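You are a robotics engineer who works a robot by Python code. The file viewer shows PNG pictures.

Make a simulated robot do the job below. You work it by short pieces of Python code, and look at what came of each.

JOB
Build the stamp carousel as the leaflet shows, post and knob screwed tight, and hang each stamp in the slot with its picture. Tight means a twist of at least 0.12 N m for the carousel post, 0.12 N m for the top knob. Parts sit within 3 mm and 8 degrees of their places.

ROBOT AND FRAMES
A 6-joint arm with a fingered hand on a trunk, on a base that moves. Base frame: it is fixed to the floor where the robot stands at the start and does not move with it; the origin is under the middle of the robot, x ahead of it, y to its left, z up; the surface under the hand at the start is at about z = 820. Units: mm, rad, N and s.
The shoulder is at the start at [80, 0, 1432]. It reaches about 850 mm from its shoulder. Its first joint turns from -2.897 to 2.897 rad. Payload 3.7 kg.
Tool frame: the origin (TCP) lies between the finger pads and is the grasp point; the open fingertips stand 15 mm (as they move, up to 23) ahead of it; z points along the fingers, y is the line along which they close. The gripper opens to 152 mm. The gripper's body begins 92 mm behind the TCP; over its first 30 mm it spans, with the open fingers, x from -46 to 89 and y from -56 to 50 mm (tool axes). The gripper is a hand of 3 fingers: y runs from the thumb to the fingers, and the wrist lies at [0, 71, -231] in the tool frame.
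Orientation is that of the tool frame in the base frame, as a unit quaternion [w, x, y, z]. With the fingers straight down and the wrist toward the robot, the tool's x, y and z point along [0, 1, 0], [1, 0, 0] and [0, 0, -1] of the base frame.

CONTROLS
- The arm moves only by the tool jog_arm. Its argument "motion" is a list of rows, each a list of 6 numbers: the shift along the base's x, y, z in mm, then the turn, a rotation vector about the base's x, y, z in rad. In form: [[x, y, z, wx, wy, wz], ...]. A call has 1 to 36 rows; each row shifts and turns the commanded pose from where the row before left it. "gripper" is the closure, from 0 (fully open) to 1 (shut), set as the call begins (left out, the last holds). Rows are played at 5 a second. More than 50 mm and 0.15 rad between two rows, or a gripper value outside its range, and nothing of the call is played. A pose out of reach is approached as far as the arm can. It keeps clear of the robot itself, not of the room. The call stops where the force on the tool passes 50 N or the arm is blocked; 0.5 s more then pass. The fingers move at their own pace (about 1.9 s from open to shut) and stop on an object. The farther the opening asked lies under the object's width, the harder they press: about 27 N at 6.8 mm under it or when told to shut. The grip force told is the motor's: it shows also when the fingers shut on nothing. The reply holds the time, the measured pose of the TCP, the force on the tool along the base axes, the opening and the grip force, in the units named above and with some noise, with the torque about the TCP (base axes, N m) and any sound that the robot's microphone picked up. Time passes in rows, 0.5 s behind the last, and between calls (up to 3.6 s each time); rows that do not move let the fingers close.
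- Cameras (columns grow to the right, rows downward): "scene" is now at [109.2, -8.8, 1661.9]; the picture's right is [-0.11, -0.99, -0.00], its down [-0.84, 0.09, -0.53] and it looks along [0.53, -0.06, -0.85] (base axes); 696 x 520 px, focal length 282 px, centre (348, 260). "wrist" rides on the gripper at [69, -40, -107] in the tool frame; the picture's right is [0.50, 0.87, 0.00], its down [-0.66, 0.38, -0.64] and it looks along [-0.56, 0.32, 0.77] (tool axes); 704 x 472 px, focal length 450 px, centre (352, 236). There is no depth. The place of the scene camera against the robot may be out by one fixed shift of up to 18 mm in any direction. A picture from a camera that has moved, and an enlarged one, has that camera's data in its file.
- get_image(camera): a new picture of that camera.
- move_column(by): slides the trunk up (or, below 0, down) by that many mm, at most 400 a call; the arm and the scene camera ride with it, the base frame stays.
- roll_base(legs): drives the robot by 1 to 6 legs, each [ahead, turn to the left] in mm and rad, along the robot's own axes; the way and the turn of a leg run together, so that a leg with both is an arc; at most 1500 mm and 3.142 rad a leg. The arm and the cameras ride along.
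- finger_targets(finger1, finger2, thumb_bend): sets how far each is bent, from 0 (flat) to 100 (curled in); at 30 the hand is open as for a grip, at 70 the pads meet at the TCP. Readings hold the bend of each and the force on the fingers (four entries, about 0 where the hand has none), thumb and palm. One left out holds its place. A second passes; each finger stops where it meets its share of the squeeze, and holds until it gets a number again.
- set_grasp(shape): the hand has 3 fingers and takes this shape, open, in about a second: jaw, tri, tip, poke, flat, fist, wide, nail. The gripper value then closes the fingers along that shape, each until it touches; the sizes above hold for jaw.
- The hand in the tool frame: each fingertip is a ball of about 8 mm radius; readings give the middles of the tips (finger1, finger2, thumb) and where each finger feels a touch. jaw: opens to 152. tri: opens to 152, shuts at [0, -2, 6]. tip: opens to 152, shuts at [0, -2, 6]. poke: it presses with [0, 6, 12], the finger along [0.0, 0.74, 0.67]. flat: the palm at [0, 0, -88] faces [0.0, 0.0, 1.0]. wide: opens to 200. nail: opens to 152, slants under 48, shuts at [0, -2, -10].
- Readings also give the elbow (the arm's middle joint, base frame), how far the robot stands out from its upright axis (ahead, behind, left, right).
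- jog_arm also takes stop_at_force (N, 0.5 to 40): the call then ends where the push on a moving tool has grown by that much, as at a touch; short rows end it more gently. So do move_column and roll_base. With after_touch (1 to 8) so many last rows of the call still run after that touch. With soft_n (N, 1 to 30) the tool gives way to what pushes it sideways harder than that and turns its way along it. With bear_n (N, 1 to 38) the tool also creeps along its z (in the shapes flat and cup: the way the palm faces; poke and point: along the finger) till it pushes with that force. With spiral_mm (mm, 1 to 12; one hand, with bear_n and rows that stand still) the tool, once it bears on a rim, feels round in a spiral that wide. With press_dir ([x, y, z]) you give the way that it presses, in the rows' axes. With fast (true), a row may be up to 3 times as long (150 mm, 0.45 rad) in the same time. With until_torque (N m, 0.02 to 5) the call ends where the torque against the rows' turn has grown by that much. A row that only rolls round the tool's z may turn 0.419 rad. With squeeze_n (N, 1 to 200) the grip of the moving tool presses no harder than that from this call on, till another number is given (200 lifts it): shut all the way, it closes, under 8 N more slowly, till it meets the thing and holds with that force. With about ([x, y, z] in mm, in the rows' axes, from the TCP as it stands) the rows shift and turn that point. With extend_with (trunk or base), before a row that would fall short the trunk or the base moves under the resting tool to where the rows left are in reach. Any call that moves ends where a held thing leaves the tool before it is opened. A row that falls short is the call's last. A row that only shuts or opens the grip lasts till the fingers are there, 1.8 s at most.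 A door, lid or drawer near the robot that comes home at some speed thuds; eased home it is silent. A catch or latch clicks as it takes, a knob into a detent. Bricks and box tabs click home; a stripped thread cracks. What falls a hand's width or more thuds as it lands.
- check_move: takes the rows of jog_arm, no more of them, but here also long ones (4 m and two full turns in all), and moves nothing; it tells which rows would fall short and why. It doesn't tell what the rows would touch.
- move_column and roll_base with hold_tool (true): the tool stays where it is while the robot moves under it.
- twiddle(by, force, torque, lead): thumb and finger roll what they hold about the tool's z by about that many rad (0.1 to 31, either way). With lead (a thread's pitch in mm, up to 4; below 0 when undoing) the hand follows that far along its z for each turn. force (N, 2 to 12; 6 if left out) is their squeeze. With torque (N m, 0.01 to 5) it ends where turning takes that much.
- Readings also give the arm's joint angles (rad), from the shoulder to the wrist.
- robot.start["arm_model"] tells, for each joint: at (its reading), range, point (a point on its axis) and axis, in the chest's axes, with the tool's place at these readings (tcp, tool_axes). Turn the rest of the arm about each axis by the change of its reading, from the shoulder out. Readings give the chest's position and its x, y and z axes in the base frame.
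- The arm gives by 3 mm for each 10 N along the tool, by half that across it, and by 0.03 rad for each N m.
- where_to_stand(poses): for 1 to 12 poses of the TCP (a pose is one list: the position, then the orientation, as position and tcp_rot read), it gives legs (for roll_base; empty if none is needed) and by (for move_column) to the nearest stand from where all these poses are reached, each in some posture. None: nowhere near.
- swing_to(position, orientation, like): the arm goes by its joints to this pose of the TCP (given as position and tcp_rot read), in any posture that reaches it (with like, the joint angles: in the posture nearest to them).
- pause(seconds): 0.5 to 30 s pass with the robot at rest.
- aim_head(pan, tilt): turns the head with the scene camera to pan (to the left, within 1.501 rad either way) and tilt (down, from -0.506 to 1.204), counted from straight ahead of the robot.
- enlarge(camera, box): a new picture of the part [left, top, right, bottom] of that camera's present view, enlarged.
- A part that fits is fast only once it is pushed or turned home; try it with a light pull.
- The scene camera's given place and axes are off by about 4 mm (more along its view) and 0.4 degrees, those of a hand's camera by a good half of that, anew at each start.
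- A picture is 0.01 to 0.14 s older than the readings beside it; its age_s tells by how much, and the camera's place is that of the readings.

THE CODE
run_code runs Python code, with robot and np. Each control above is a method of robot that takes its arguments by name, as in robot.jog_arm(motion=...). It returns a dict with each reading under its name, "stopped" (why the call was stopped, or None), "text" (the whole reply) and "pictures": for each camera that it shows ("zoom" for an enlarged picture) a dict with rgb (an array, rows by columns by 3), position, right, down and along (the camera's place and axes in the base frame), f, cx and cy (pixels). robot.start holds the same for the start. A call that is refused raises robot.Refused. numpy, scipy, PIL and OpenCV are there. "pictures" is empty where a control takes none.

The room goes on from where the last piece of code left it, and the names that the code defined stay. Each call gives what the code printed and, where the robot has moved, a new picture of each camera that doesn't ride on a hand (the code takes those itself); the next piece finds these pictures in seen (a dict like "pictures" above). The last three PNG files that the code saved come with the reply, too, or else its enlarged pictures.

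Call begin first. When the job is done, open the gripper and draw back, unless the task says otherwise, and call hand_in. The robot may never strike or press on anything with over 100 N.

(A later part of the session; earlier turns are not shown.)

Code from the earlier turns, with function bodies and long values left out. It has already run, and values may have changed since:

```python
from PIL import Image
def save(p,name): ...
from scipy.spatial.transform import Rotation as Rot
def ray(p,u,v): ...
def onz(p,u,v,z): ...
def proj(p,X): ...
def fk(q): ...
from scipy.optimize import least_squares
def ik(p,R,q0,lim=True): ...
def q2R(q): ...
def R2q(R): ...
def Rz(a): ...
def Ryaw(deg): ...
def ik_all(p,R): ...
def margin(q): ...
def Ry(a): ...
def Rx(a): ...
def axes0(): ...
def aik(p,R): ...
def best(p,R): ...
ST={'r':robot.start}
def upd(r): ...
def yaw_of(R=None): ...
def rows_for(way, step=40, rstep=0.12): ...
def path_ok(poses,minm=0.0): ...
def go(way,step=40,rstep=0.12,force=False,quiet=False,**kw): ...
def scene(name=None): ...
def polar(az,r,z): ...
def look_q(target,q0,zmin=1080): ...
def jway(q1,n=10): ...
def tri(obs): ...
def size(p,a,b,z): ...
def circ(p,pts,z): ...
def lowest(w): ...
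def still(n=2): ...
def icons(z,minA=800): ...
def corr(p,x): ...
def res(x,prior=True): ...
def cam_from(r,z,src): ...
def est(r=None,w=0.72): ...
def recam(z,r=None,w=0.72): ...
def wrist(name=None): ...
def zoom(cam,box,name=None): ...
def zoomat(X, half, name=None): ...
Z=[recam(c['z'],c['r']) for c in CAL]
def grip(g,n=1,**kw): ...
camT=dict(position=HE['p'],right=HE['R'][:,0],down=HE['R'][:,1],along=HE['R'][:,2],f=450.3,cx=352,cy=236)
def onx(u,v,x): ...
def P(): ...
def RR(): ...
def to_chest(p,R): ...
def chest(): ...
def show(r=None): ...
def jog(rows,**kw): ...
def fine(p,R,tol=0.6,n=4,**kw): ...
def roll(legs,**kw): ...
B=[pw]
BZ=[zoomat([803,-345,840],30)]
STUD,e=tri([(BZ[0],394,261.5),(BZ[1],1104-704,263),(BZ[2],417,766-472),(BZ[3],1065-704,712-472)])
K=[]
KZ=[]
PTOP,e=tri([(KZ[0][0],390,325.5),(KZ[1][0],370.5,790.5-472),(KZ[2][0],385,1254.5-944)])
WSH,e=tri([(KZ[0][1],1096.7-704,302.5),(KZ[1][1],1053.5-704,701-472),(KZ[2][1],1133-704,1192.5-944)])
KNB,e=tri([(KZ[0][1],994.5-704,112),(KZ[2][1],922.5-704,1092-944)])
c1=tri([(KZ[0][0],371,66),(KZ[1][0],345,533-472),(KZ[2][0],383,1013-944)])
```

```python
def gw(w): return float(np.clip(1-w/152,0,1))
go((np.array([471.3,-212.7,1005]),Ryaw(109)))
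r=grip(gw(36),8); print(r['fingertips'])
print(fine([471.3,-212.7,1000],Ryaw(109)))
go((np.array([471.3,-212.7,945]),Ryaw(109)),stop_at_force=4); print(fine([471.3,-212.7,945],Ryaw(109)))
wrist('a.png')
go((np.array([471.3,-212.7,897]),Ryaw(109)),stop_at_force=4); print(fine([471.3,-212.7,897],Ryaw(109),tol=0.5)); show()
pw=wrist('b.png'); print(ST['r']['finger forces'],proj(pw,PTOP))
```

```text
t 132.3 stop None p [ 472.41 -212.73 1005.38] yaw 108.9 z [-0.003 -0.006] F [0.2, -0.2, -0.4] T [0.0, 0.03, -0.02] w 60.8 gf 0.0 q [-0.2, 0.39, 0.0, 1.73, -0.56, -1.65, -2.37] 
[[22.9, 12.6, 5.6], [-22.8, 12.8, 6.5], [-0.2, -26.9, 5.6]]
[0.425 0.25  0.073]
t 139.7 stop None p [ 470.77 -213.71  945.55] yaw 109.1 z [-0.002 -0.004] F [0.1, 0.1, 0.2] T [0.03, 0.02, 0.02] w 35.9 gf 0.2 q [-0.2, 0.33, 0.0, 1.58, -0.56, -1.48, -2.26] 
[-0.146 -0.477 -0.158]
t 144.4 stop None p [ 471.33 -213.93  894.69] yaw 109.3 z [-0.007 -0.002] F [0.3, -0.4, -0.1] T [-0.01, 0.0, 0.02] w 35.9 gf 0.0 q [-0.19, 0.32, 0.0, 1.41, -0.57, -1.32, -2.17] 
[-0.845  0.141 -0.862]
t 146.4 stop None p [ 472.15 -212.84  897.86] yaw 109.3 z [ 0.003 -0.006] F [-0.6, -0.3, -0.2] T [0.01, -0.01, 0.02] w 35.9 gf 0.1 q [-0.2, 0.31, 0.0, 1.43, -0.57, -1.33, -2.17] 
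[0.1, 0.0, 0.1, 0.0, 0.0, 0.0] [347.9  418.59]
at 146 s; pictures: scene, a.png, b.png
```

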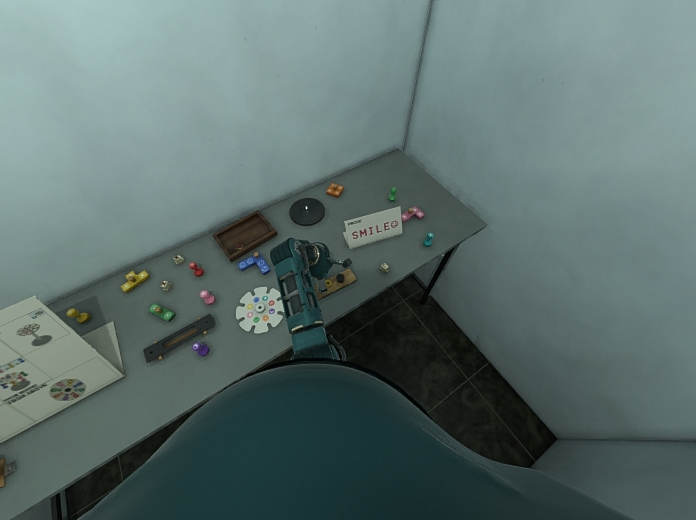

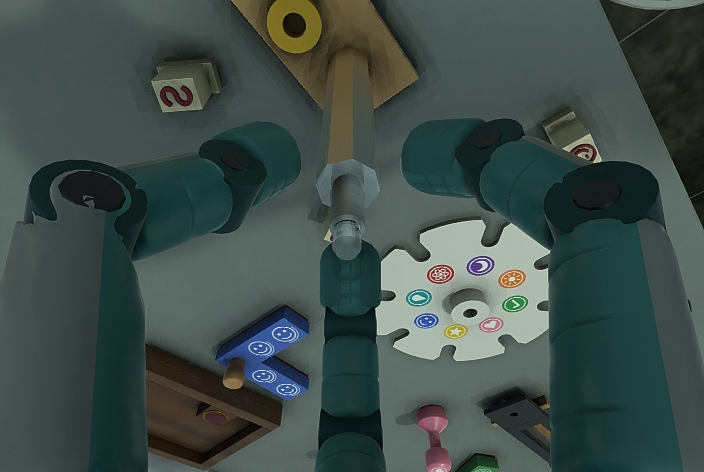

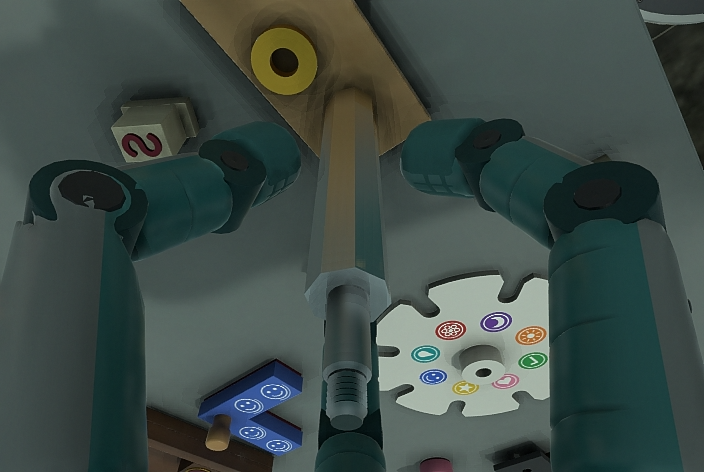

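```python
def info():
    r=ST['r']; print({k:r[k] for k in r if k in ('finger forces','fingertips','bend','mean force','mean torque') or 'touch' in k})
r=grip(1.0,10,squeeze_n=6); show(); info()
r=grip(1.0,5,squeeze_n=22); show(); info()
PG=dict(p=P(),R=RR())
a=wrist('a.png')
r=jog([[0,0,4]]*5+[[0]*6]*3); show(); info()
print(r['text'])
b=wrist('b.png')
```

```text
t 149.2 stop None p [ 471.46 -212.98  897.66] yaw 109.3 z [-0.005 -0.002] F [0.05, 0.0, -0.17] T [-0.01, 0.03, 0.0] w 17.4 gf 4.7 q [-0.2, 0.32, 0.0, 1.42, -0.57, -1.33, -2.17] 
{'mean force': [0.05, 0.0, -0.17], 'bend': [65.0, 66.0, 65.0], 'finger forces': [3.2, 4.1, 0.1, 0.0, 3.9, 0.1], 'fingertips': [[14.7, 8.9, 5.8], [-14.5, 8.3, 6.6], [0.5, -16.4, 6.0]], 'touch': [[10.4, 4.8, 5.3], [-7.6, 6.0, 6.4], [-0.8, -10.0, 6.3]]}
t 150.3 stop None p [ 471.87 -213.19  897.73] yaw 109.3 z [-0.003 -0.003] F [0.26, -0.3, -0.11] T [-0.04, 0.01, 0.02] w 16.4 gf 16.0 q [-0.2, 0.32, 0.0, 1.42, -0.57, -1.33, -2.17] 
{'mean force': [0.26, -0.3, -0.11], 'bend': [66.0, 67.0, 66.0], 'finger forces': [13.3, 13.6, 0.0, 0.0, 14.3, 0.0], 'fingertips': [[15.0, 7.9, 5.5], [-13.3, 8.4, 6.8], [-0.2, -14.5, 6.3]], 'touch': [[9.4, 5.3, 4.9], [-8.2, 6.2, 6.2], [0.2, -9.4, 6.5]]}
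t 152.0 stop None p [ 472.78 -212.39  918.03] yaw 109.3 z [-0.005 -0.002] F [0.09, 0.16, -0.97] T [-0.03, -0.01, 0.0] w 15.7 gf 21.8 q [-0.2, 0.32, 0.0, 1.49, -0.56, -1.4, -2.21] 
{'mean force': [0.09, 0.16, -0.97], 'bend': [65.0, 67.0, 66.0], 'finger forces': [21.5, 19.3, 0.0, 0.0, 19.2, 0.0], 'fingertips': [[14.7, 8.4, 5.8], [-11.5, 7.2, 6.2], [0.6, -13.6, 5.0]], 'touch': [[10.6, 6.5, 6.3], [-6.9, 4.4, 6.0], [0.2, -8.3, 4.6]]}
time_s: 152.0
position: [473.1, -213.1, 918.1]
tcp_rot: [-0.003, -0.168, 0.986, 0.0]
force: [0.5, -0.3, -0.8]
mean force: [0.09, 0.16, -0.97]
torque: [-0.03, -0.01, 0.0]
grip_width: 15.7
grip_force: 21.8
shape: tip
bend: [65.0, 67.0, 66.0]
finger forces: [21.5, 19.3, 0.0, 0.0, 19.2, 0.0]
fingertips: [[14.7, 8.4, 5.8], [-11.5, 7.2, 6.2], [0.6, -13.6, 5.0]]
touch: [[10.6, 6.5, 6.3], [-6.9, 4.4, 6.0], [0.2, -8.3, 4.6]]
joint angles: [-0.199, 0.323, 0.0, 1.491, -0.564, -1.395, -2.211]
elbow: [197.3, -72.3, 1120.0]
joints allow a turn about the tool's z of: [1.222, -0.698]
trunk travel left (down, up): [-792.0, 48.0]
robot x, y, heading: [-8.5, 5.0, -0.48]
stands out: [581.0, 268.0, 304.0, 304.0]
chest position: [-9.9, 4.1, 1431.9]
chest axes: [[0.8867, -0.4624, -0.0002], [0.4624, 0.8867, 0.0], [0.0002, -0.0001, 1.0]]
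head pan, tilt: [-0.108, 1.007]
at 152 s; pictures: scene, a.png, b.png
```

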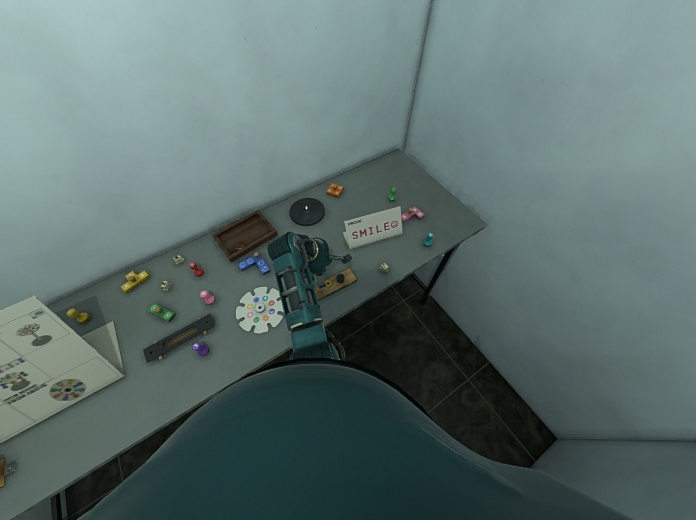

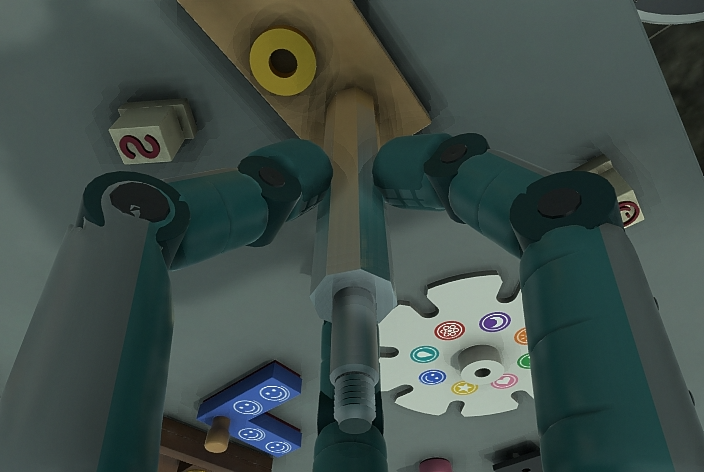

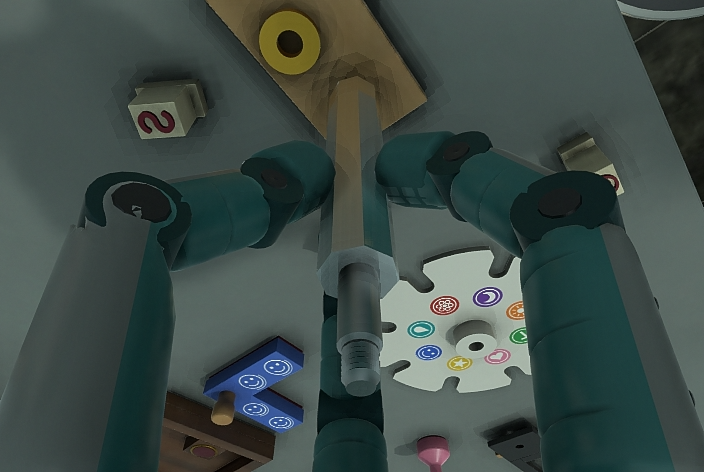

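```python
upd(robot.pause(seconds=3)); show(); info()
c=wrist('c.png')
z1=zoom('wrist',[240,235,480,400],'a.png'); z2=zoom('wrist',[295,50,415,130],'b.png')
```

```text
t 155.0 stop None p [ 472.78 -212.39  918.03] yaw 109.3 z [-0.005 -0.002] F [0.13, -0.07, -0.99] T [0.03, -0.02, 0.02] w 16.0 gf 21.6 q [-0.2, 0.32, 0.0, 1.49, -0.56, -1.4, -2.21] 
{'mean force': [0.13, -0.07, -0.99], 'bend': [65.0, 67.0, 66.0], 'finger forces': [22.5, 19.0, 0.1, 0.0, 20.4, 0.1], 'fingertips': [[14.7, 8.4, 5.8], [-11.5, 7.2, 6.2], [0.6, -13.6, 5.0]], 'touch': [[10.7, 6.1, 6.3], [-7.0, 5.1, 6.0], [-0.5, -9.1, 5.4]]}
at 155 s; pictures: scene, c.png, a.png, b.png
```

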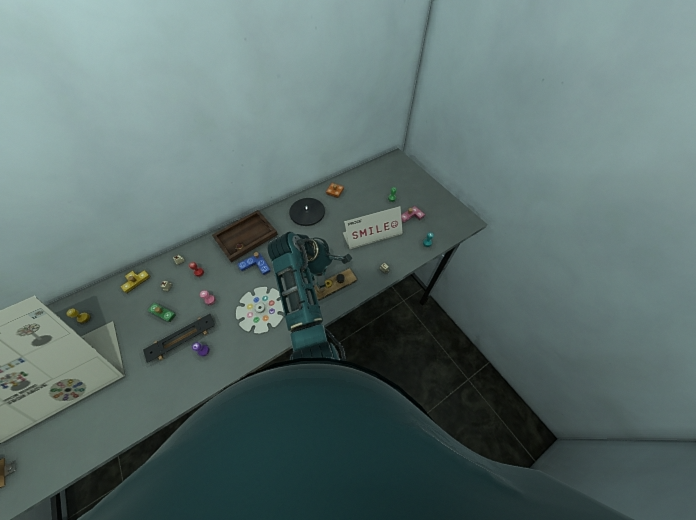

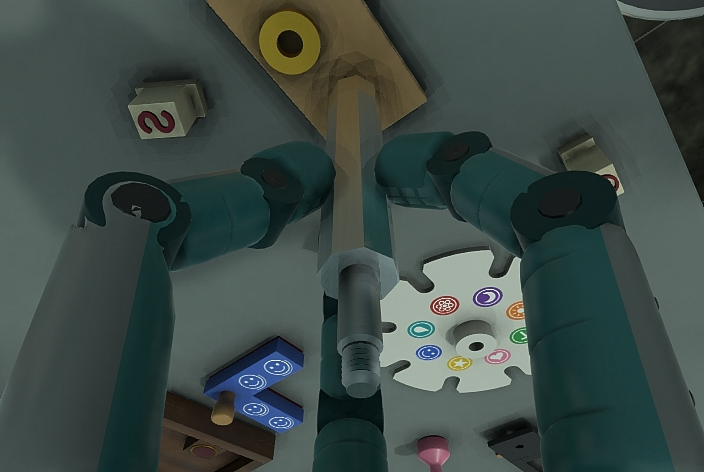

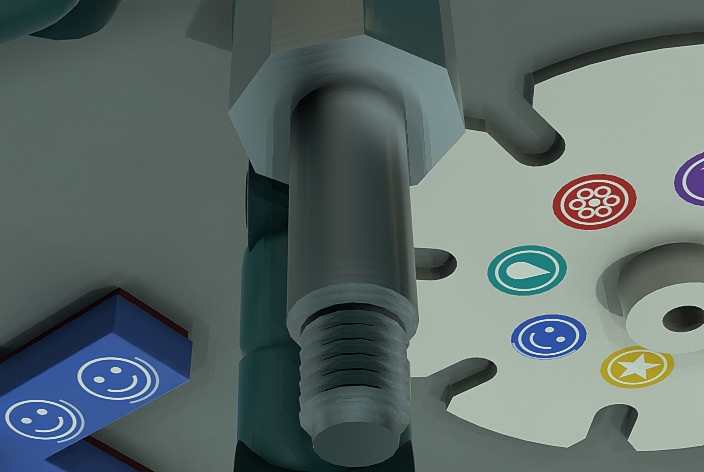

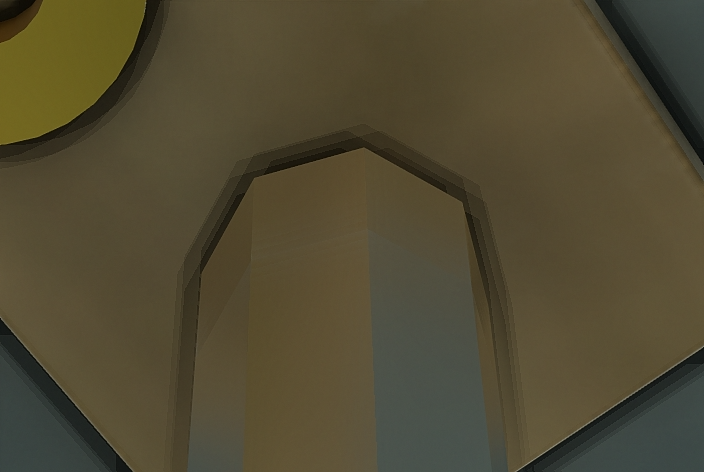

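```python
def tocamT(z):
    q=dict(camT); q.update(f=z['f'],cx=z['cx'],cy=z['cy']); return q
def fit_post(obs,L=None,x0=None):
    # obs: (zoom, kind, k, u, v); tool frame; origin at shoulder, axis a toward the bottom
    def f(x):
        R=Rot.from_rotvec([x[3],x[4],0]).as_matrix()@Rz(x[5]); o=[]
        for z,kind,k,u,v in obs:
            an=k*np.pi/4
            X={'s':[10.55*np.cos(an),10.55*np.sin(an),0],'b':[10.55*np.cos(an),10.55*np.sin(an),L or x[6]],'t':[0,0,-30.6]}[kind]
            o+=list((proj(tocamT(z),x[:3]+R@X)-[u,v])*450/z['f'])
        return np.r_[o,(x[6]-106)*0.05]
    s=least_squares(f,x0 if x0 is not None else [0,0,-30,0,0,-0.5,106]); x=s.x
    R=Rot.from_rotvec([x[3],x[4],0]).as_matrix()
    return dict(sh=x[:3],ax=R[:,2],L=L or x[6],bot=x[:3]+R[:,2]*(L or x[6]),rms=np.sqrt(np.mean(s.fun**2)),spin=np.degrees(x[5]))
obs=[(z1,'s',k,*uv) for k,uv in zip(range(-3,4),[(254,172),(228,113),(272,53),(365,34),(448,68),(466,130),(422,184)])]
obs+=[(z2,'b',k,*uv) for k,uv in zip(range(-2,2),[(202,272),(255,178),(364,148),(463,202)])]+[(z1,'t',0,357,443)]
print(fit_post(obs)); print(fit_post(obs,106)); print(fit_post(obs,105))
print('at grasp: shoulder tool',PG['R'].T@(PTOP-[0,0,30.6]-PG['p']))
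```

```text
{'sh': array([  2.594,   1.81 , -28.588]), 'ax': array([ 0.012, -0.014,  1.   ]), 'L': np.float64(104.01530926149069), 'bot': array([ 3.875,  0.329, 75.409]), 'rms': np.float64(0.33827796756691925), 'spin': np.float64(-23.233888916125487)}
{'sh': array([  2.658,   1.77 , -28.705]), 'ax': array([ 0.005, -0.01 ,  1.   ]), 'L': 106, 'bot': array([ 3.238,  0.691, 77.287]), 'rms': np.float64(0.36862871779606127), 'spin': np.float64(-23.237164311751414)}
{'sh': array([  2.626,   1.79 , -28.646]), 'ax': array([ 0.009, -0.012,  1.   ]), 'L': 105, 'bot': array([ 3.559,  0.509, 76.342]), 'rms': np.float64(0.34597098638687995), 'spin': np.float64(-23.235485671008473)}
at grasp: shoulder tool [  0.519   0.556 -34.636]
at 155 s; pictures: none, as the robot has not moved
```

```python
PF=fit_post(obs,105)
go((np.array([475,-212,1000]),Ryaw(109)),step=20)
roll([[320,0]]); show(); info()
go((np.array([790,-345,975]),Ryaw(109)),step=20); upd(robot.pause(seconds=0.5))
c=wrist('c.png')
z1=zoom('wrist',[240,235,480,400],'a.png'); z2=zoom('wrist',[295,30,415,110],'b.png')
```

```text
t 156.5 stop None p [ 474.35 -212.85  998.93] yaw 109.2 z [-0.002 -0.003] F [-0.4, 0.1, -1.4] T [0.01, -0.01, 0.0] w 16.1 gf 21.8 q [-0.2, 0.39, 0.0, 1.71, -0.56, -1.63, -2.36] 
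base [270.4, -143.8, -0.479] None [583.0, 268.0, 304.0, 304.0]
t 159.2 stop None p [ 755.29 -360.35  999.61] yaw 109.3 z [-0.003 -0.003] F [-0.8, -0.2, -2.1] T [-0.04, 0.02, -0.01] w 15.8 gf 21.9 q [-0.2, 0.39, 0.0, 1.7, -0.56, -1.63, -2.36] 
{'bend': [66.0, 67.0, 66.0], 'finger forces': [22.7, 17.9, 0.0, 0.0, 18.6, 0.0], 'fingertips': [[15.0, 9.4, 4.8], [-11.5, 7.2, 6.2], [0.6, -13.6, 5.0]], 'touch': [[11.4, 6.4, 4.6], [-7.4, 4.8, 5.4], [-0.1, -8.9, 4.8]]}
t 160.3 stop None p [ 790.16 -345.73  974.94] yaw 109.3 z [-0.003 -0.003] F [0.1, 0.6, -1.5] T [0.0, 0.03, -0.04] w 15.8 gf 21.9 q [-0.26, 0.45, 0.0, 1.5, -0.58, -1.54, -2.24]
at 161 s; pictures: scene, c.png, a.png, b.png
```

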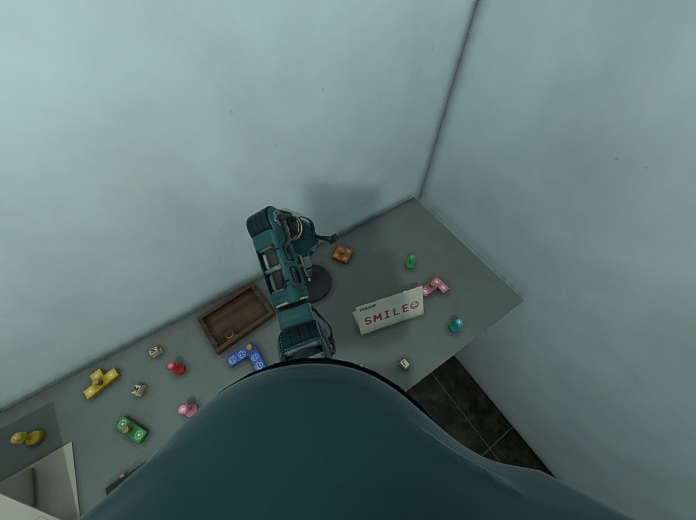

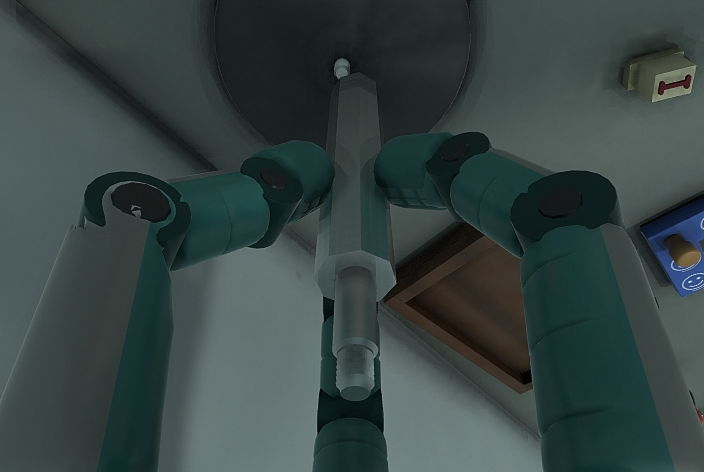

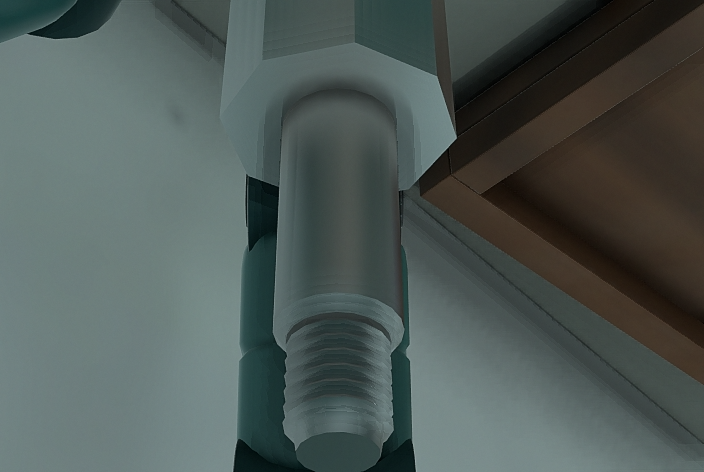

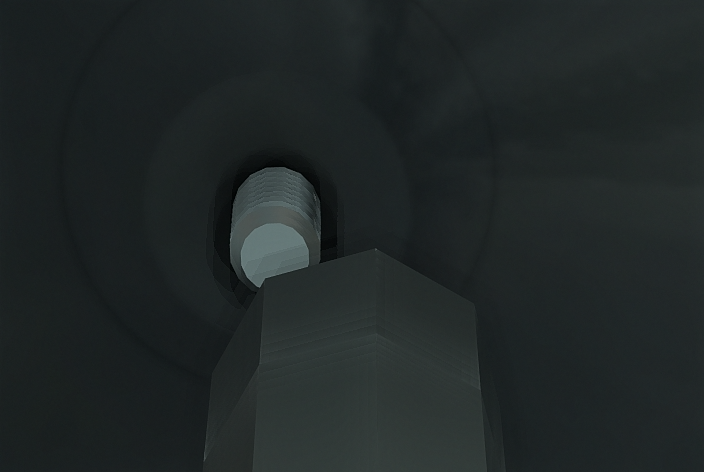

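```python
obs=[(z1,'s',k,*uv) for k,uv in zip(range(-3,4),[(247,174),(219,120),(262,61),(354,42),(437,75),(457,137),(412,189)])]
obs+=[(z2,'b',k,*uv) for k,uv in zip(range(-2,2),[(212,374),(265,279),(376,248),(474,303)])]+[(z1,'t',0,339,454)]
print(fit_post(obs)); PF=fit_post(obs,105); print(PF)
st=onz(z2,275.5,256,STUD[2]); print('stud',st,STUD)
print('bottom world',P()+RR()@PF['bot'],RR()@PF['ax'])
```

```text
{'sh': array([  1.544,   1.485, -28.575]), 'ax': array([ 0.039, -0.012,  0.999]), 'L': np.float64(103.26156547196423), 'bot': array([ 5.61 ,  0.239, 74.599]), 'rms': np.float64(0.30721773196133817), 'spin': np.float64(-23.66127776013831)}
{'sh': array([  1.595,   1.453, -28.671]), 'ax': array([ 0.033, -0.008,  0.999]), 'L': 105, 'bot': array([ 5.055,  0.563, 76.268]), 'rms': np.float64(0.33428140819450086), 'spin': np.float64(-23.65944845133116)}
stud [ 793.866 -346.448  853.436] [ 796.638 -344.573  853.436]
bottom world [ 784.442 -347.1    898.484] [-0.031 -0.022 -0.999]
at 161 s; pictures: none, as the robot has not moved
```

```python
for z in (824,825,826,827,828,829,830):
    print(z,circ(KZ[1][1],[(1050-704,833-472),(1066-704,805-472),(1099-704,794-472),(1132-704,803-472),(1147-704,833-472)],z)[0], np.linalg.norm(onz(KZ[1][1],1099-704,794-472,z)[:2]-[471.2,-213.6]).round(2), np.linalg.norm(onz(KZ[2][1],1322-704,1165-944,z)[:2]-PTOP[:2]).round(2))
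def level(ax,yaw):
    R=Ryaw(yaw); a=R@ax; rv=np.cross(a,[0,0,-1.]); return Rot.from_rotvec(rv).as_matrix()@R
Rl=level(PF['ax'],109)
S1=[]
for off in ([22,-5,15],[12,22,8]):
    tgt=np.array([794.5,-346,853.4])+off
    go((tgt-Rl@PF['bot'],Rl),step=10); upd(robot.pause(seconds=0.5)); S1.append(zoomat([794.5,-346,856],22))
Image.fromarray(np.hstack([s['rgb'] for s in S1])).save('a.png'); zs=z2
```

```text
824 [ 470.775 -212.051] 9.03 9.24
825 [ 470.792 -212.527] 9.46 9.49
826 [ 470.809 -213.003] 9.89 9.74
827 [ 470.826 -213.479] 10.32 10.0
828 [ 470.843 -213.955] 10.75 10.27
829 [ 470.861 -214.431] 11.18 10.54
830 [ 470.878 -214.907] 11.61 10.83
t 162.3 stop None p [ 818.74 -350.05  945.74] yaw 108.7 z [0.03  0.025] F [-0.5, -0.8, -0.5] T [0.0, -0.03, 0.01] w 16.2 gf 22.2 q [-0.24, 0.51, 0.0, 1.29, -0.56, -1.4, -2.14] 
t 164.0 stop None p [ 809.4  -324.71  936.14] yaw 109.0 z [0.027 0.019] F [0.0, 0.2, -1.6] T [-0.03, 0.0, -0.02] w 16.2 gf 21.7 q [-0.3, 0.46, 0.0, 1.34, -0.58, -1.42, -2.1]
at 164 s; pictures: scene, a.png
```

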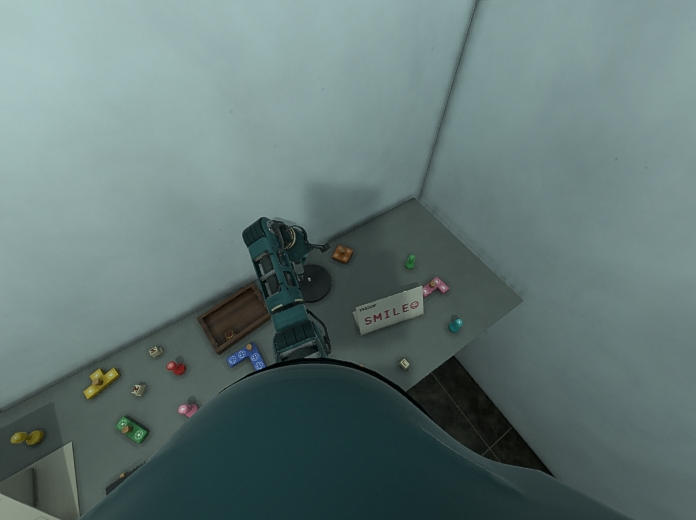

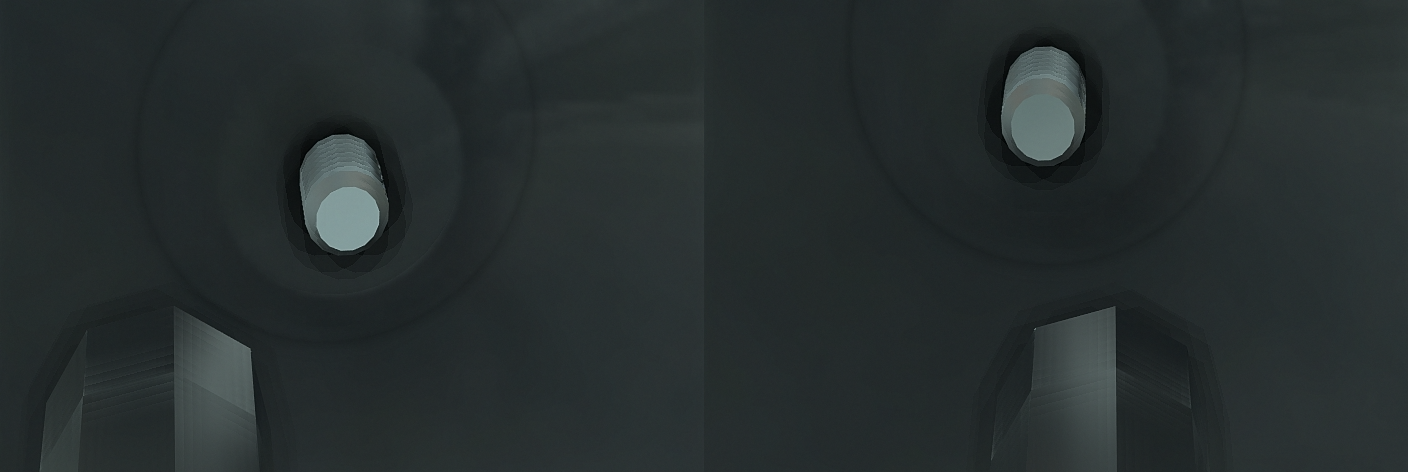

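```python
o=[(S1[0],348,218.5),(S1[1],339,128),(zs,275.5,256)]
print(tri(o),[onz(*a,853.4).round(2) for a in o])
ST2=np.mean([onz(*a,853.4) for a in o],0); print(ST2)
PF=fit_post(obs,104.5); Rl=level(PF['ax'],109)
tgt=ST2+[0,0,3.0]-Rl@PF['bot']
go((tgt+[0,0,5],Rl),step=10); print(fine(tgt,Rl,tol=0.4,n=6)); upd(robot.pause(seconds=0.5)); show()
z1=zoom('wrist',[240,235,480,410],'a.png'); z2=zoom('wrist',[295,35,415,115],'b.png')
```

```text
(array([ 794.476, -346.617,  853.562]), [0.3, 0.92, 0.65]) [array([ 794.21, -346.66,  853.4 ]), array([ 795.45, -346.64,  853.4 ]), array([ 793.87, -346.44,  853.4 ])]
[ 794.512 -346.578  853.4  ]
t 165.6 stop None p [ 797.25 -348.06  936.87] yaw 109.0 z [0.029 0.019] F [0.0, -0.3, -1.4] T [-0.03, -0.02, -0.01] w 16.1 gf 21.8 q [-0.24, 0.44, 0.0, 1.38, -0.56, -1.4, -2.16] 
[-0.34  -0.977 -0.299]
t 171.5 stop None p [ 797.68 -345.89  932.64] yaw 109.1 z [0.028 0.019] F [0.04, 0.06, -1.05] T [0.04, -0.01, -0.01] w 15.7 gf 21.7 q [-0.24, 0.44, 0.0, 1.37, -0.56, -1.39, -2.14]
at 171 s; pictures: scene, a.png, b.png
```

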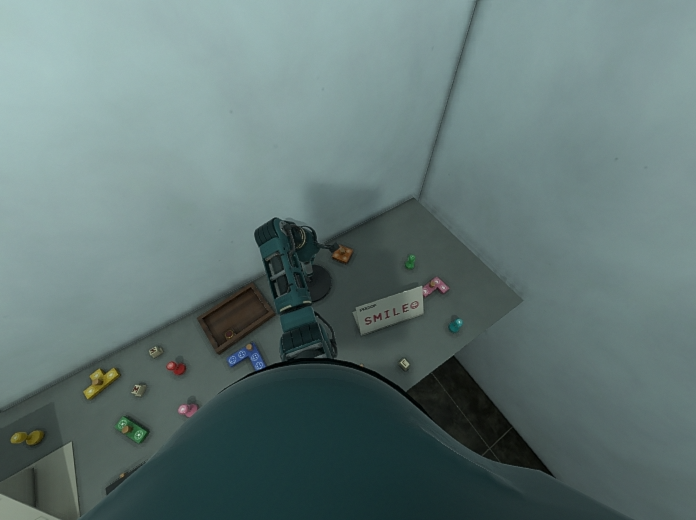

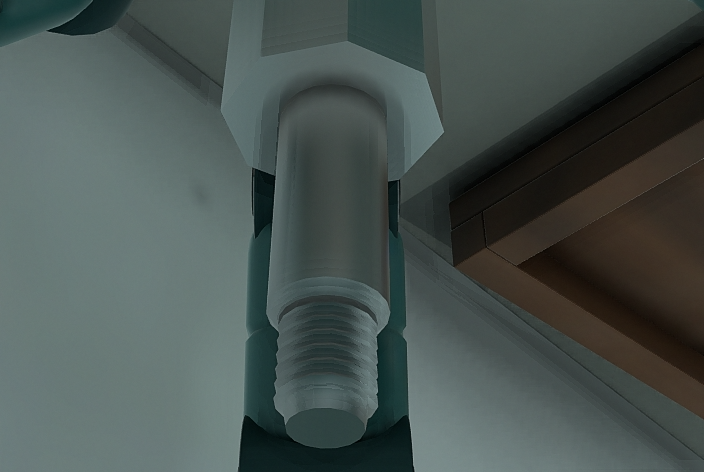

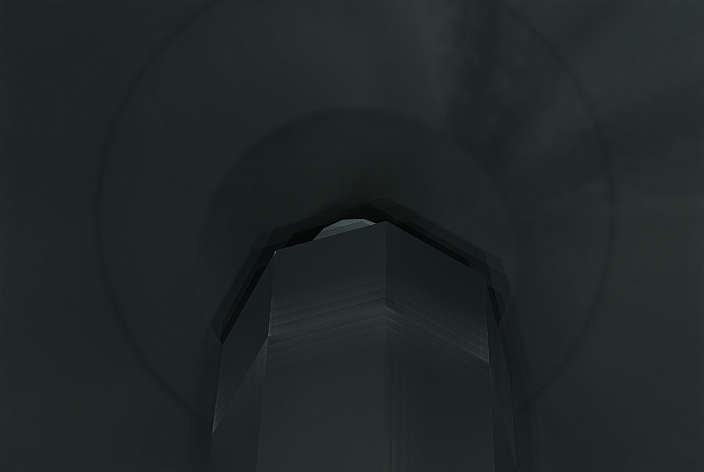

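```python
obs=[(z1,'s',k,*uv) for k,uv in zip(range(-3,4),[(248,165),(221,112),(262,57),(348,41),(425,73),(444,131),(402,180)])]
obs+=[(z2,'b',k,*uv) for k,uv in zip(range(-2,2),[(221,345),(275,251),(386,221),(484,276)])]+[(z1,'t',0,325.5,428)]
PF=fit_post(obs,104.5); print(PF)
bw=P()+RR()@PF['bot']; print('bottom',bw,RR()@PF['ax'],'stud',ST2, 'err',bw-ST2)
for z in (834,836,838):
    print(z,circ(S1[0],[(136,150),(538,140),(340,343),(185,282),(495,270)],z),circ(z2,[(100,220),(612,215),(160,55),(540,45),(130,340),(580,345)],z))
print('stud root',onz(S1[0],341,134,841.4),onz(z2,355,218.5,841.4),circ(S1[0],[(300,175),(341,134),(383,172)],841.4))
```

```text
{'sh': array([  0.988,   1.122, -28.418]), 'ax': array([0.042, 0.   , 0.999]), 'L': 104.5, 'bot': array([ 5.368,  1.174, 75.99 ]), 'rms': np.float64(0.2990418345169205), 'spin': np.float64(-23.405691717585466)}
bottom [ 794.316 -345.105  856.533] [-0.012  0.006 -1.   ] stud [ 794.512 -346.578  853.4  ] err [-0.196  1.473  3.133]
834 (array([ 794.138, -346.059]), np.float64(20.43272923613679), np.float64(0.5942700724962506)) (array([ 794.909, -345.702]), np.float64(20.111423568543408), np.float64(0.11572312068124901))
836 (array([ 793.826, -346.681]), np.float64(20.243672619766308), np.float64(0.5887715075435622)) (array([ 794.375, -346.323]), np.float64(19.914130187206897), np.float64(0.11458787504098922))
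838 (array([ 793.513, -347.303]), np.float64(20.054616003437573), np.float64(0.5832729425866425)) (array([ 793.842, -346.943]), np.float64(19.71683680584957), np.float64(0.11345262942344903))
stud root [ 791.831 -349.508  841.4  ] [ 792.068 -349.087  841.4  ] (array([ 794.302, -346.236]), np.float64(4.099928293697691), np.float64(5.012674719750976e-10))
at 171 s; pictures: none, as the robot has not moved
```

```python
r=jog([[0.2,-1.1,-1],[0,0,0]]); bw=P()+RR()@PF['bot']; print(bw)
r=jog([[0,0,-1]]*9,stop_at_force=2.5); show(); print(P()+RR()@PF['bot'])
upd(robot.pause(seconds=1)); show(); info()
z1=zoom('wrist',[240,235,480,410],'a.png'); z2=zoom('wrist',[295,35,415,115],'b.png')
```

```text
[ 794.22  -346.397  855.906]
t 174.6 stop stopped in row 9: the force on the tool changed by as much as was asked; the commanded pose now lies on the row's line, as far along as the tool got p [ 796.46 -347.77  923.45] yaw 109.0 z [0.027 0.02 ] F [-0.8, 0.9, -0.2] T [-0.05, -0.01, 0.0] w 15.8 gf 21.6 q [-0.24, 0.43, 0.0, 1.34, -0.56, -1.36, -2.13] 
[ 793.062 -346.923  847.341]
t 175.6 stop None p [ 797.17 -347.98  924.14] yaw 109.0 z [0.028 0.019] F [-1.21, 0.8, -0.32] T [-0.02, -0.01, -0.02] w 15.8 gf 21.9 q [-0.24, 0.43, 0.0, 1.34, -0.56, -1.36, -2.13] 
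{'mean force': [-1.21, 0.8, -0.32], 'bend': [66.0, 67.0, 66.0], 'finger forces': [23.5, 16.2, 0.1, 0.2, 17.6, 0.0], 'fingertips': [[15.0, 9.4, 4.8], [-11.5, 7.2, 6.2], [0.5, -13.9, 5.9]], 'touch': [[11.8, 5.7, 5.3], [-7.8, 5.5, 6.8], [-0.4, -9.1, 5.4]]}
at 176 s; pictures: scene, a.png, b.png
```

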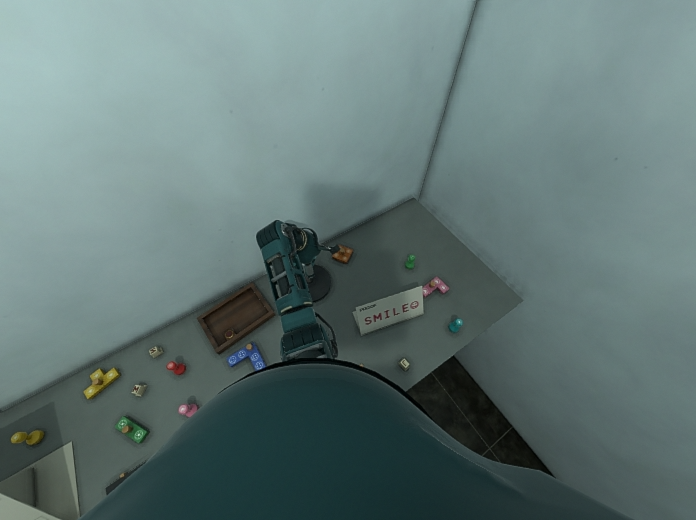

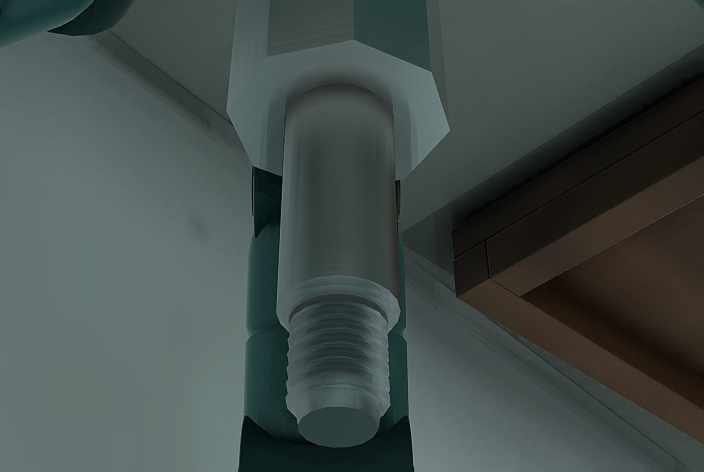

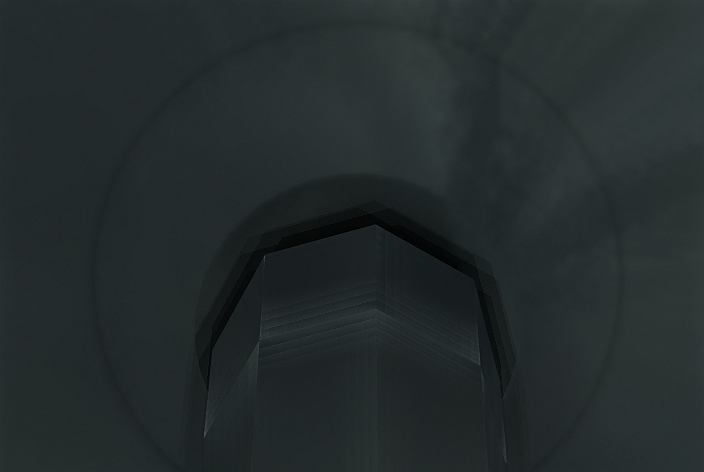

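```python
obs=[(z1,'s',k,*uv) for k,uv in zip(range(-3,4),[(253,164),(227,110),(268,56),(354,40),(431,71),(450,129),(407,179)])]
obs+=[(z2,'b',k,*uv) for k,uv in zip(range(-2,2),[(212,349),(265,255),(377,224),(475,279)])]+[(z1,'t',0,338.5,427)]
PF=fit_post(obs,104.5); print(PF)
bw=P()+RR()@PF['bot']; print('bottom',bw,RR()@PF['ax'],'err',bw-ST2)
ab=np.array([ST2[0],ST2[1],P()[2]])-P(); print(ab)
r=jog([[0,0,0,0,0,-0.07]]*11,about=[float(a) for a in ab],bear_n=2,press_dir=[0,0,-1],until_torque=0.15); show(); info(); print(r['text'][:300])
z1=zoom('wrist',[240,235,480,410],'a.png'); z2=zoom('wrist',[295,35,415,115],'b.png')
```

```text
{'sh': array([  1.439,   1.487, -28.472]), 'ax': array([ 0.032, -0.008,  0.999]), 'L': 104.5, 'bot': array([ 4.819,  0.696, 75.971]), 'rms': np.float64(0.32937640524442563), 'spin': np.float64(-23.180593011614082)}
bottom [ 794.554 -347.426  848.062] [ 0.     0.002 -1.   ] err [ 0.042 -0.849 -5.338]
[-2.66   1.401  0.   ]
t 178.3 stop None p [ 795.87 -348.48  923.56] yaw 64.9 z [ 0.039 -0.013] F [-0.4, -0.3, 0.3] T [-0.01, -0.02, 0.02] w 16.5 gf 22.1 q [-0.27, 0.6, 0.0, 1.04, -0.69, -1.74, -1.41] 
{'bend': [66.0, 67.0, 66.0], 'finger forces': [23.7, 16.2, 0.1, 0.0, 18.5, 0.0], 'fingertips': [[15.0, 9.4, 4.8], [-13.1, 7.1, 7.0], [0.5, -13.9, 5.9]], 'touch': [[11.2, 5.4, 5.4], [-8.8, 4.3, 6.4], [1.1, -8.9, 6.3]]}
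time_s: 178.3
position: [797.0, -347.1, 923.2]
tcp_rot: [0.02, 0.217, 0.976, -0.002]
force: [-0.4, -0.3, 0.3]
torque: [-0.01, -0.02, 0.02]
grip_width: 16.5
grip_force: 22.1
shape: tip
bend: [66.0, 67.0, 66.0]
finger forces: [23.7, 16.2, 0.1, 0.0, 18.5, 0.0]
fingertips: [[15.0, 9.4, 4.8], [-13.1, 7.1
at 178 s; pictures: scene, a.png, b.png
```

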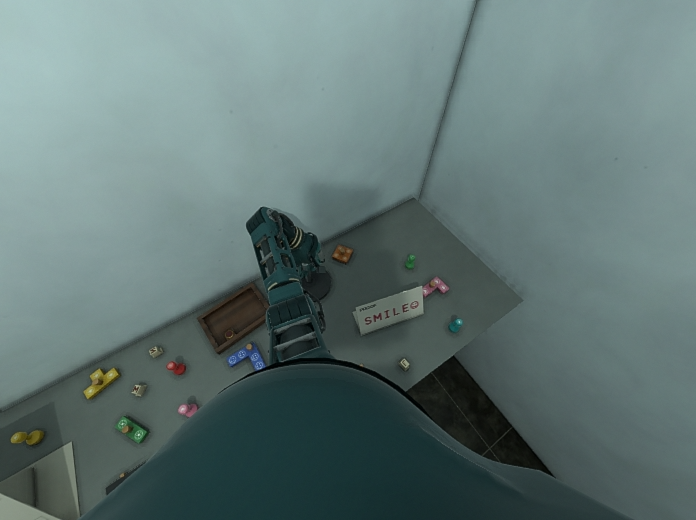

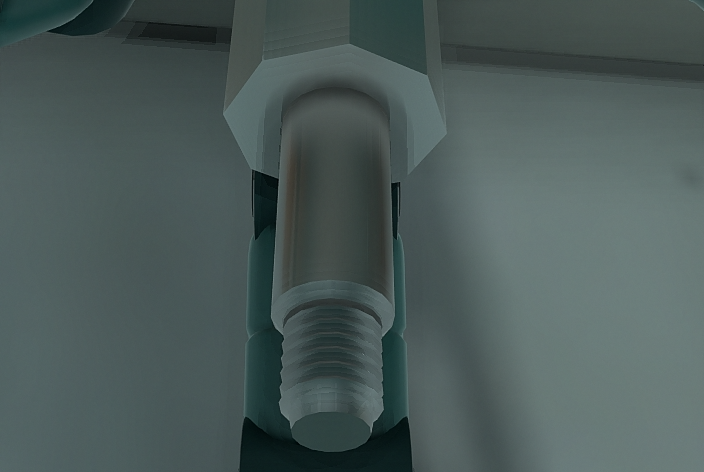

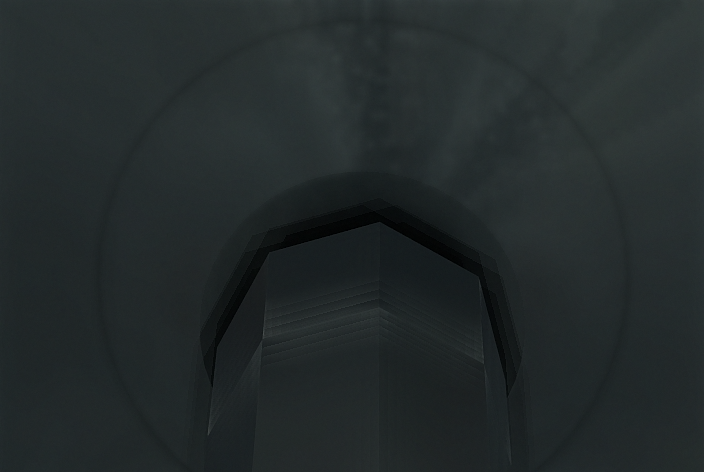

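```python
r=grip(1.0,4,squeeze_n=6)
r=grip(gw(34),8); show(); info()
AXP=np.array([794.6,-346.3])
go((np.array([*AXP,925]),level(np.array([0,0,1.]),70)),stop_at_force=3)
go((np.array([*AXP,925]),Ryaw(110)),stop_at_force=3); print(fine([*AXP,925],Ryaw(110),tol=0.5)); upd(robot.pause(seconds=0.5))
wrist('c.png'); z1=zoom('wrist',[240,235,480,410],'a.png'); z2=zoom('wrist',[295,35,415,115],'b.png')
```

```text
t 182.2 stop None p [ 795.82 -348.32  922.81] yaw 65.0 z [ 0.039 -0.012] F [0.06, -0.12, 0.48] T [-0.01, 0.02, -0.01] w 34.2 gf 0.1 q [-0.27, 0.6, 0.0, 1.04, -0.69, -1.74, -1.41] 
{'mean force': [0.06, -0.12, 0.48], 'bend': [61.0, 61.0, 61.0], 'finger forces': [0.0, 0.1, 0.0, 0.0, 0.1, 0.0], 'fingertips': [[22.5, 12.9, 5.3], [-22.1, 12.1, 7.0], [0.4, -25.7, 5.6]]}
t 182.8 stop None p [ 794.75 -346.27  925.38] yaw 69.9 z [0.    0.004] F [-0.3, -0.4, -0.6] T [0.01, 0.01, -0.01] w 34.2 gf 0.0 q [-0.27, 0.61, 0.0, 1.04, -0.7, -1.72, -1.51] 
t 184.5 stop None p [ 794.8  -347.39  924.8 ] yaw 109.9 z [-0.005 -0.001] F [-0.3, 0.1, 0.1] T [-0.03, 0.0, 0.01] w 34.2 gf 0.0 q [-0.25, 0.44, 0.0, 1.32, -0.58, -1.38, -2.15] 
[0.609 0.791 0.368]
at 187 s; pictures: scene, c.png, a.png, b.png
```

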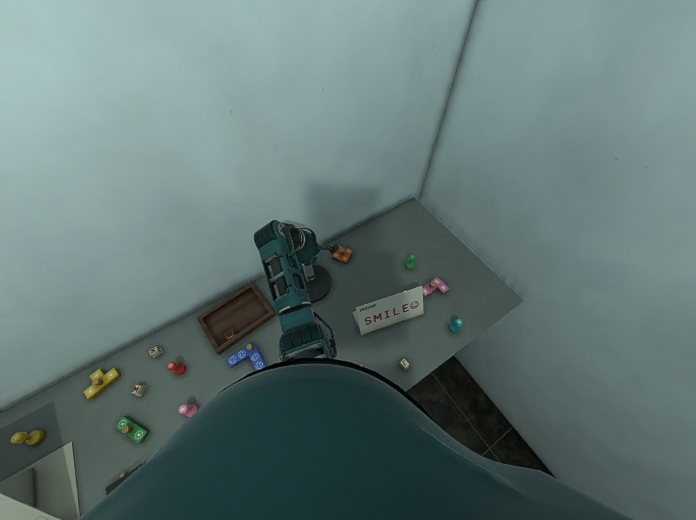

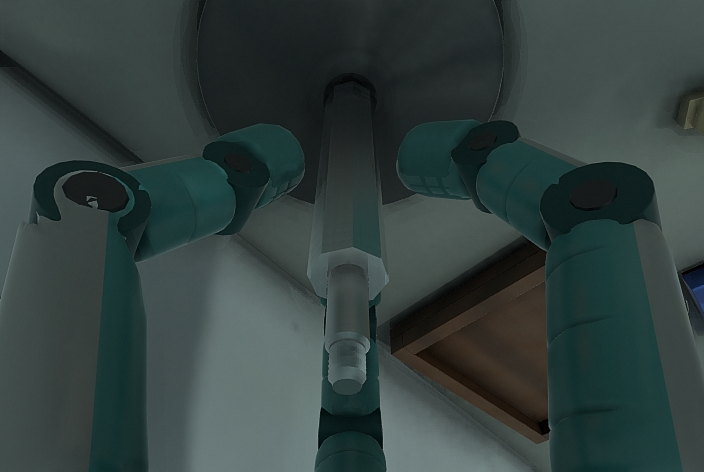

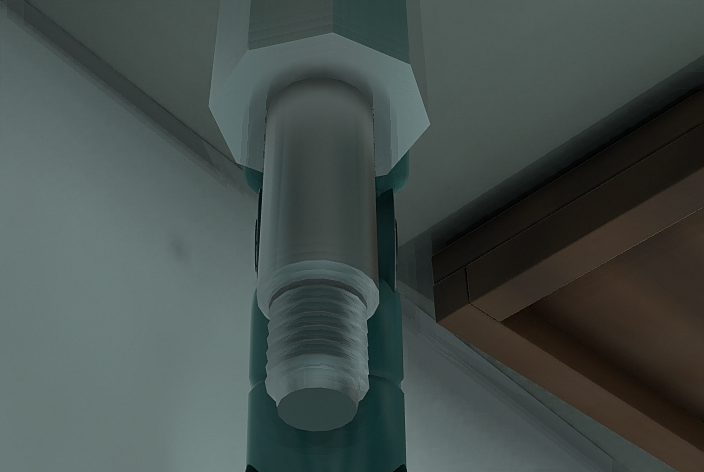

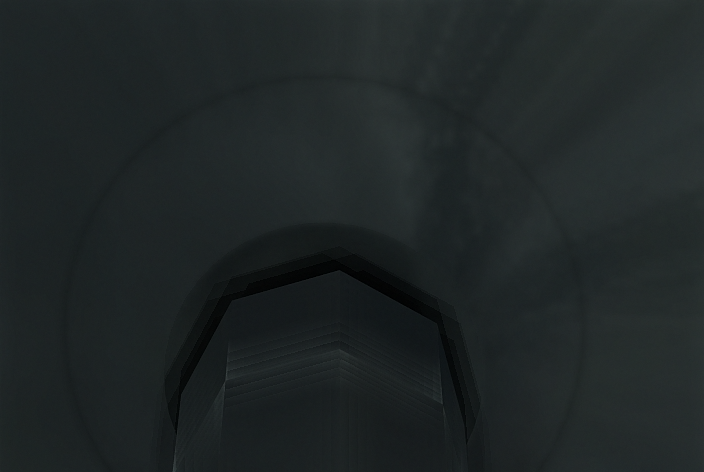

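```python
obs=[(z1,'s',k,*uv) for k,uv in zip(range(-3,4),[(236,163),(208,106),(248,51),(332,32),(410,64),(431,123),(387,175)])]
obs+=[(z2,'b',k,*uv) for k,uv in zip(range(-2,2),[(180,395),(230,300),(340,269),(439,324)])]+[(z1,'t',0,317.5,409.5)]
PF=fit_post(obs,104.5); print(PF)
bw=P()+RR()@PF['bot']; print('bottom',bw,RR()@PF['ax'],'shoulder',P()+RR()@PF['sh'])
r=upd(robot.twiddle(by=6.28,force=5,torque=0.08,lead=1.25)); print(r['text']); show()
upd(robot.pause(seconds=0.5))
wrist('c.png'); z1=zoom('wrist',[240,235,480,410],'a.png'); z2=zoom('wrist',[295,35,415,115],'b.png')
```

```text
{'sh': array([  0.178,   0.14 , -27.421]), 'ax': array([0.001, 0.003, 1.   ]), 'L': 104.5, 'bot': array([ 0.285,  0.452, 77.078]), 'rms': np.float64(0.23871525807029165), 'spin': np.float64(-23.64090951169819)}
bottom [ 794.166 -346.932  847.87 ] [ 0.001  0.001 -1.   ] shoulder [ 794.084 -347.073  952.369]
time_s: 232.0
position: [796.8, -346.3, 923.8]
tcp_rot: [0.003, 0.346, 0.938, -0.004]
force: [-0.3, -1.5, 0.4]
mean force: [0.05, -0.36, 0.41]
torque: [0.01, -0.02, 0.01]
grip_width: 26.8
grip_force: 0.1
shape: tip
bend: [63.0, 63.0, 63.0]
finger forces: [0.0, 0.0, 0.1, 0.0, 0.0, 0.1]
fingertips: [[18.9, 11.4, 6.3], [-18.0, 10.8, 6.1], [-0.2, -20.6, 6.3]]
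joint angles: [-0.264, 0.712, 0.0, 0.829, -0.641, -1.848, -1.162]
elbow: [588.3, -234.1, 1194.6]
trunk travel left (down, up): [-792.0, 48.0]
robot x, y, heading: [270.4, -143.8, -0.479]
stands out: [622.0, 268.0, 304.0, 304.0]
chest position: [273.0, -143.1, 1432.1]
chest axes: [[0.8866, -0.4625, 0.0], [0.4625, 0.8866, 0.0], [0.0, 0.0, 1.0]]
head pan, tilt: [-0.108, 1.007]
fingers rolled: 6.283
strokes: 6
t 232.0 stop None p [ 795.23 -346.71  923.74] yaw 49.6 z [ 0.004 -0.011] F [0.05, -0.36, 0.41] T [0.01, -0.02, 0.01] w 26.8 gf 0.1 q [-0.26, 0.71, 0.0, 0.83, -0.64, -1.85, -1.16]
at 233 s; pictures: scene, c.png, a.png, b.png
```

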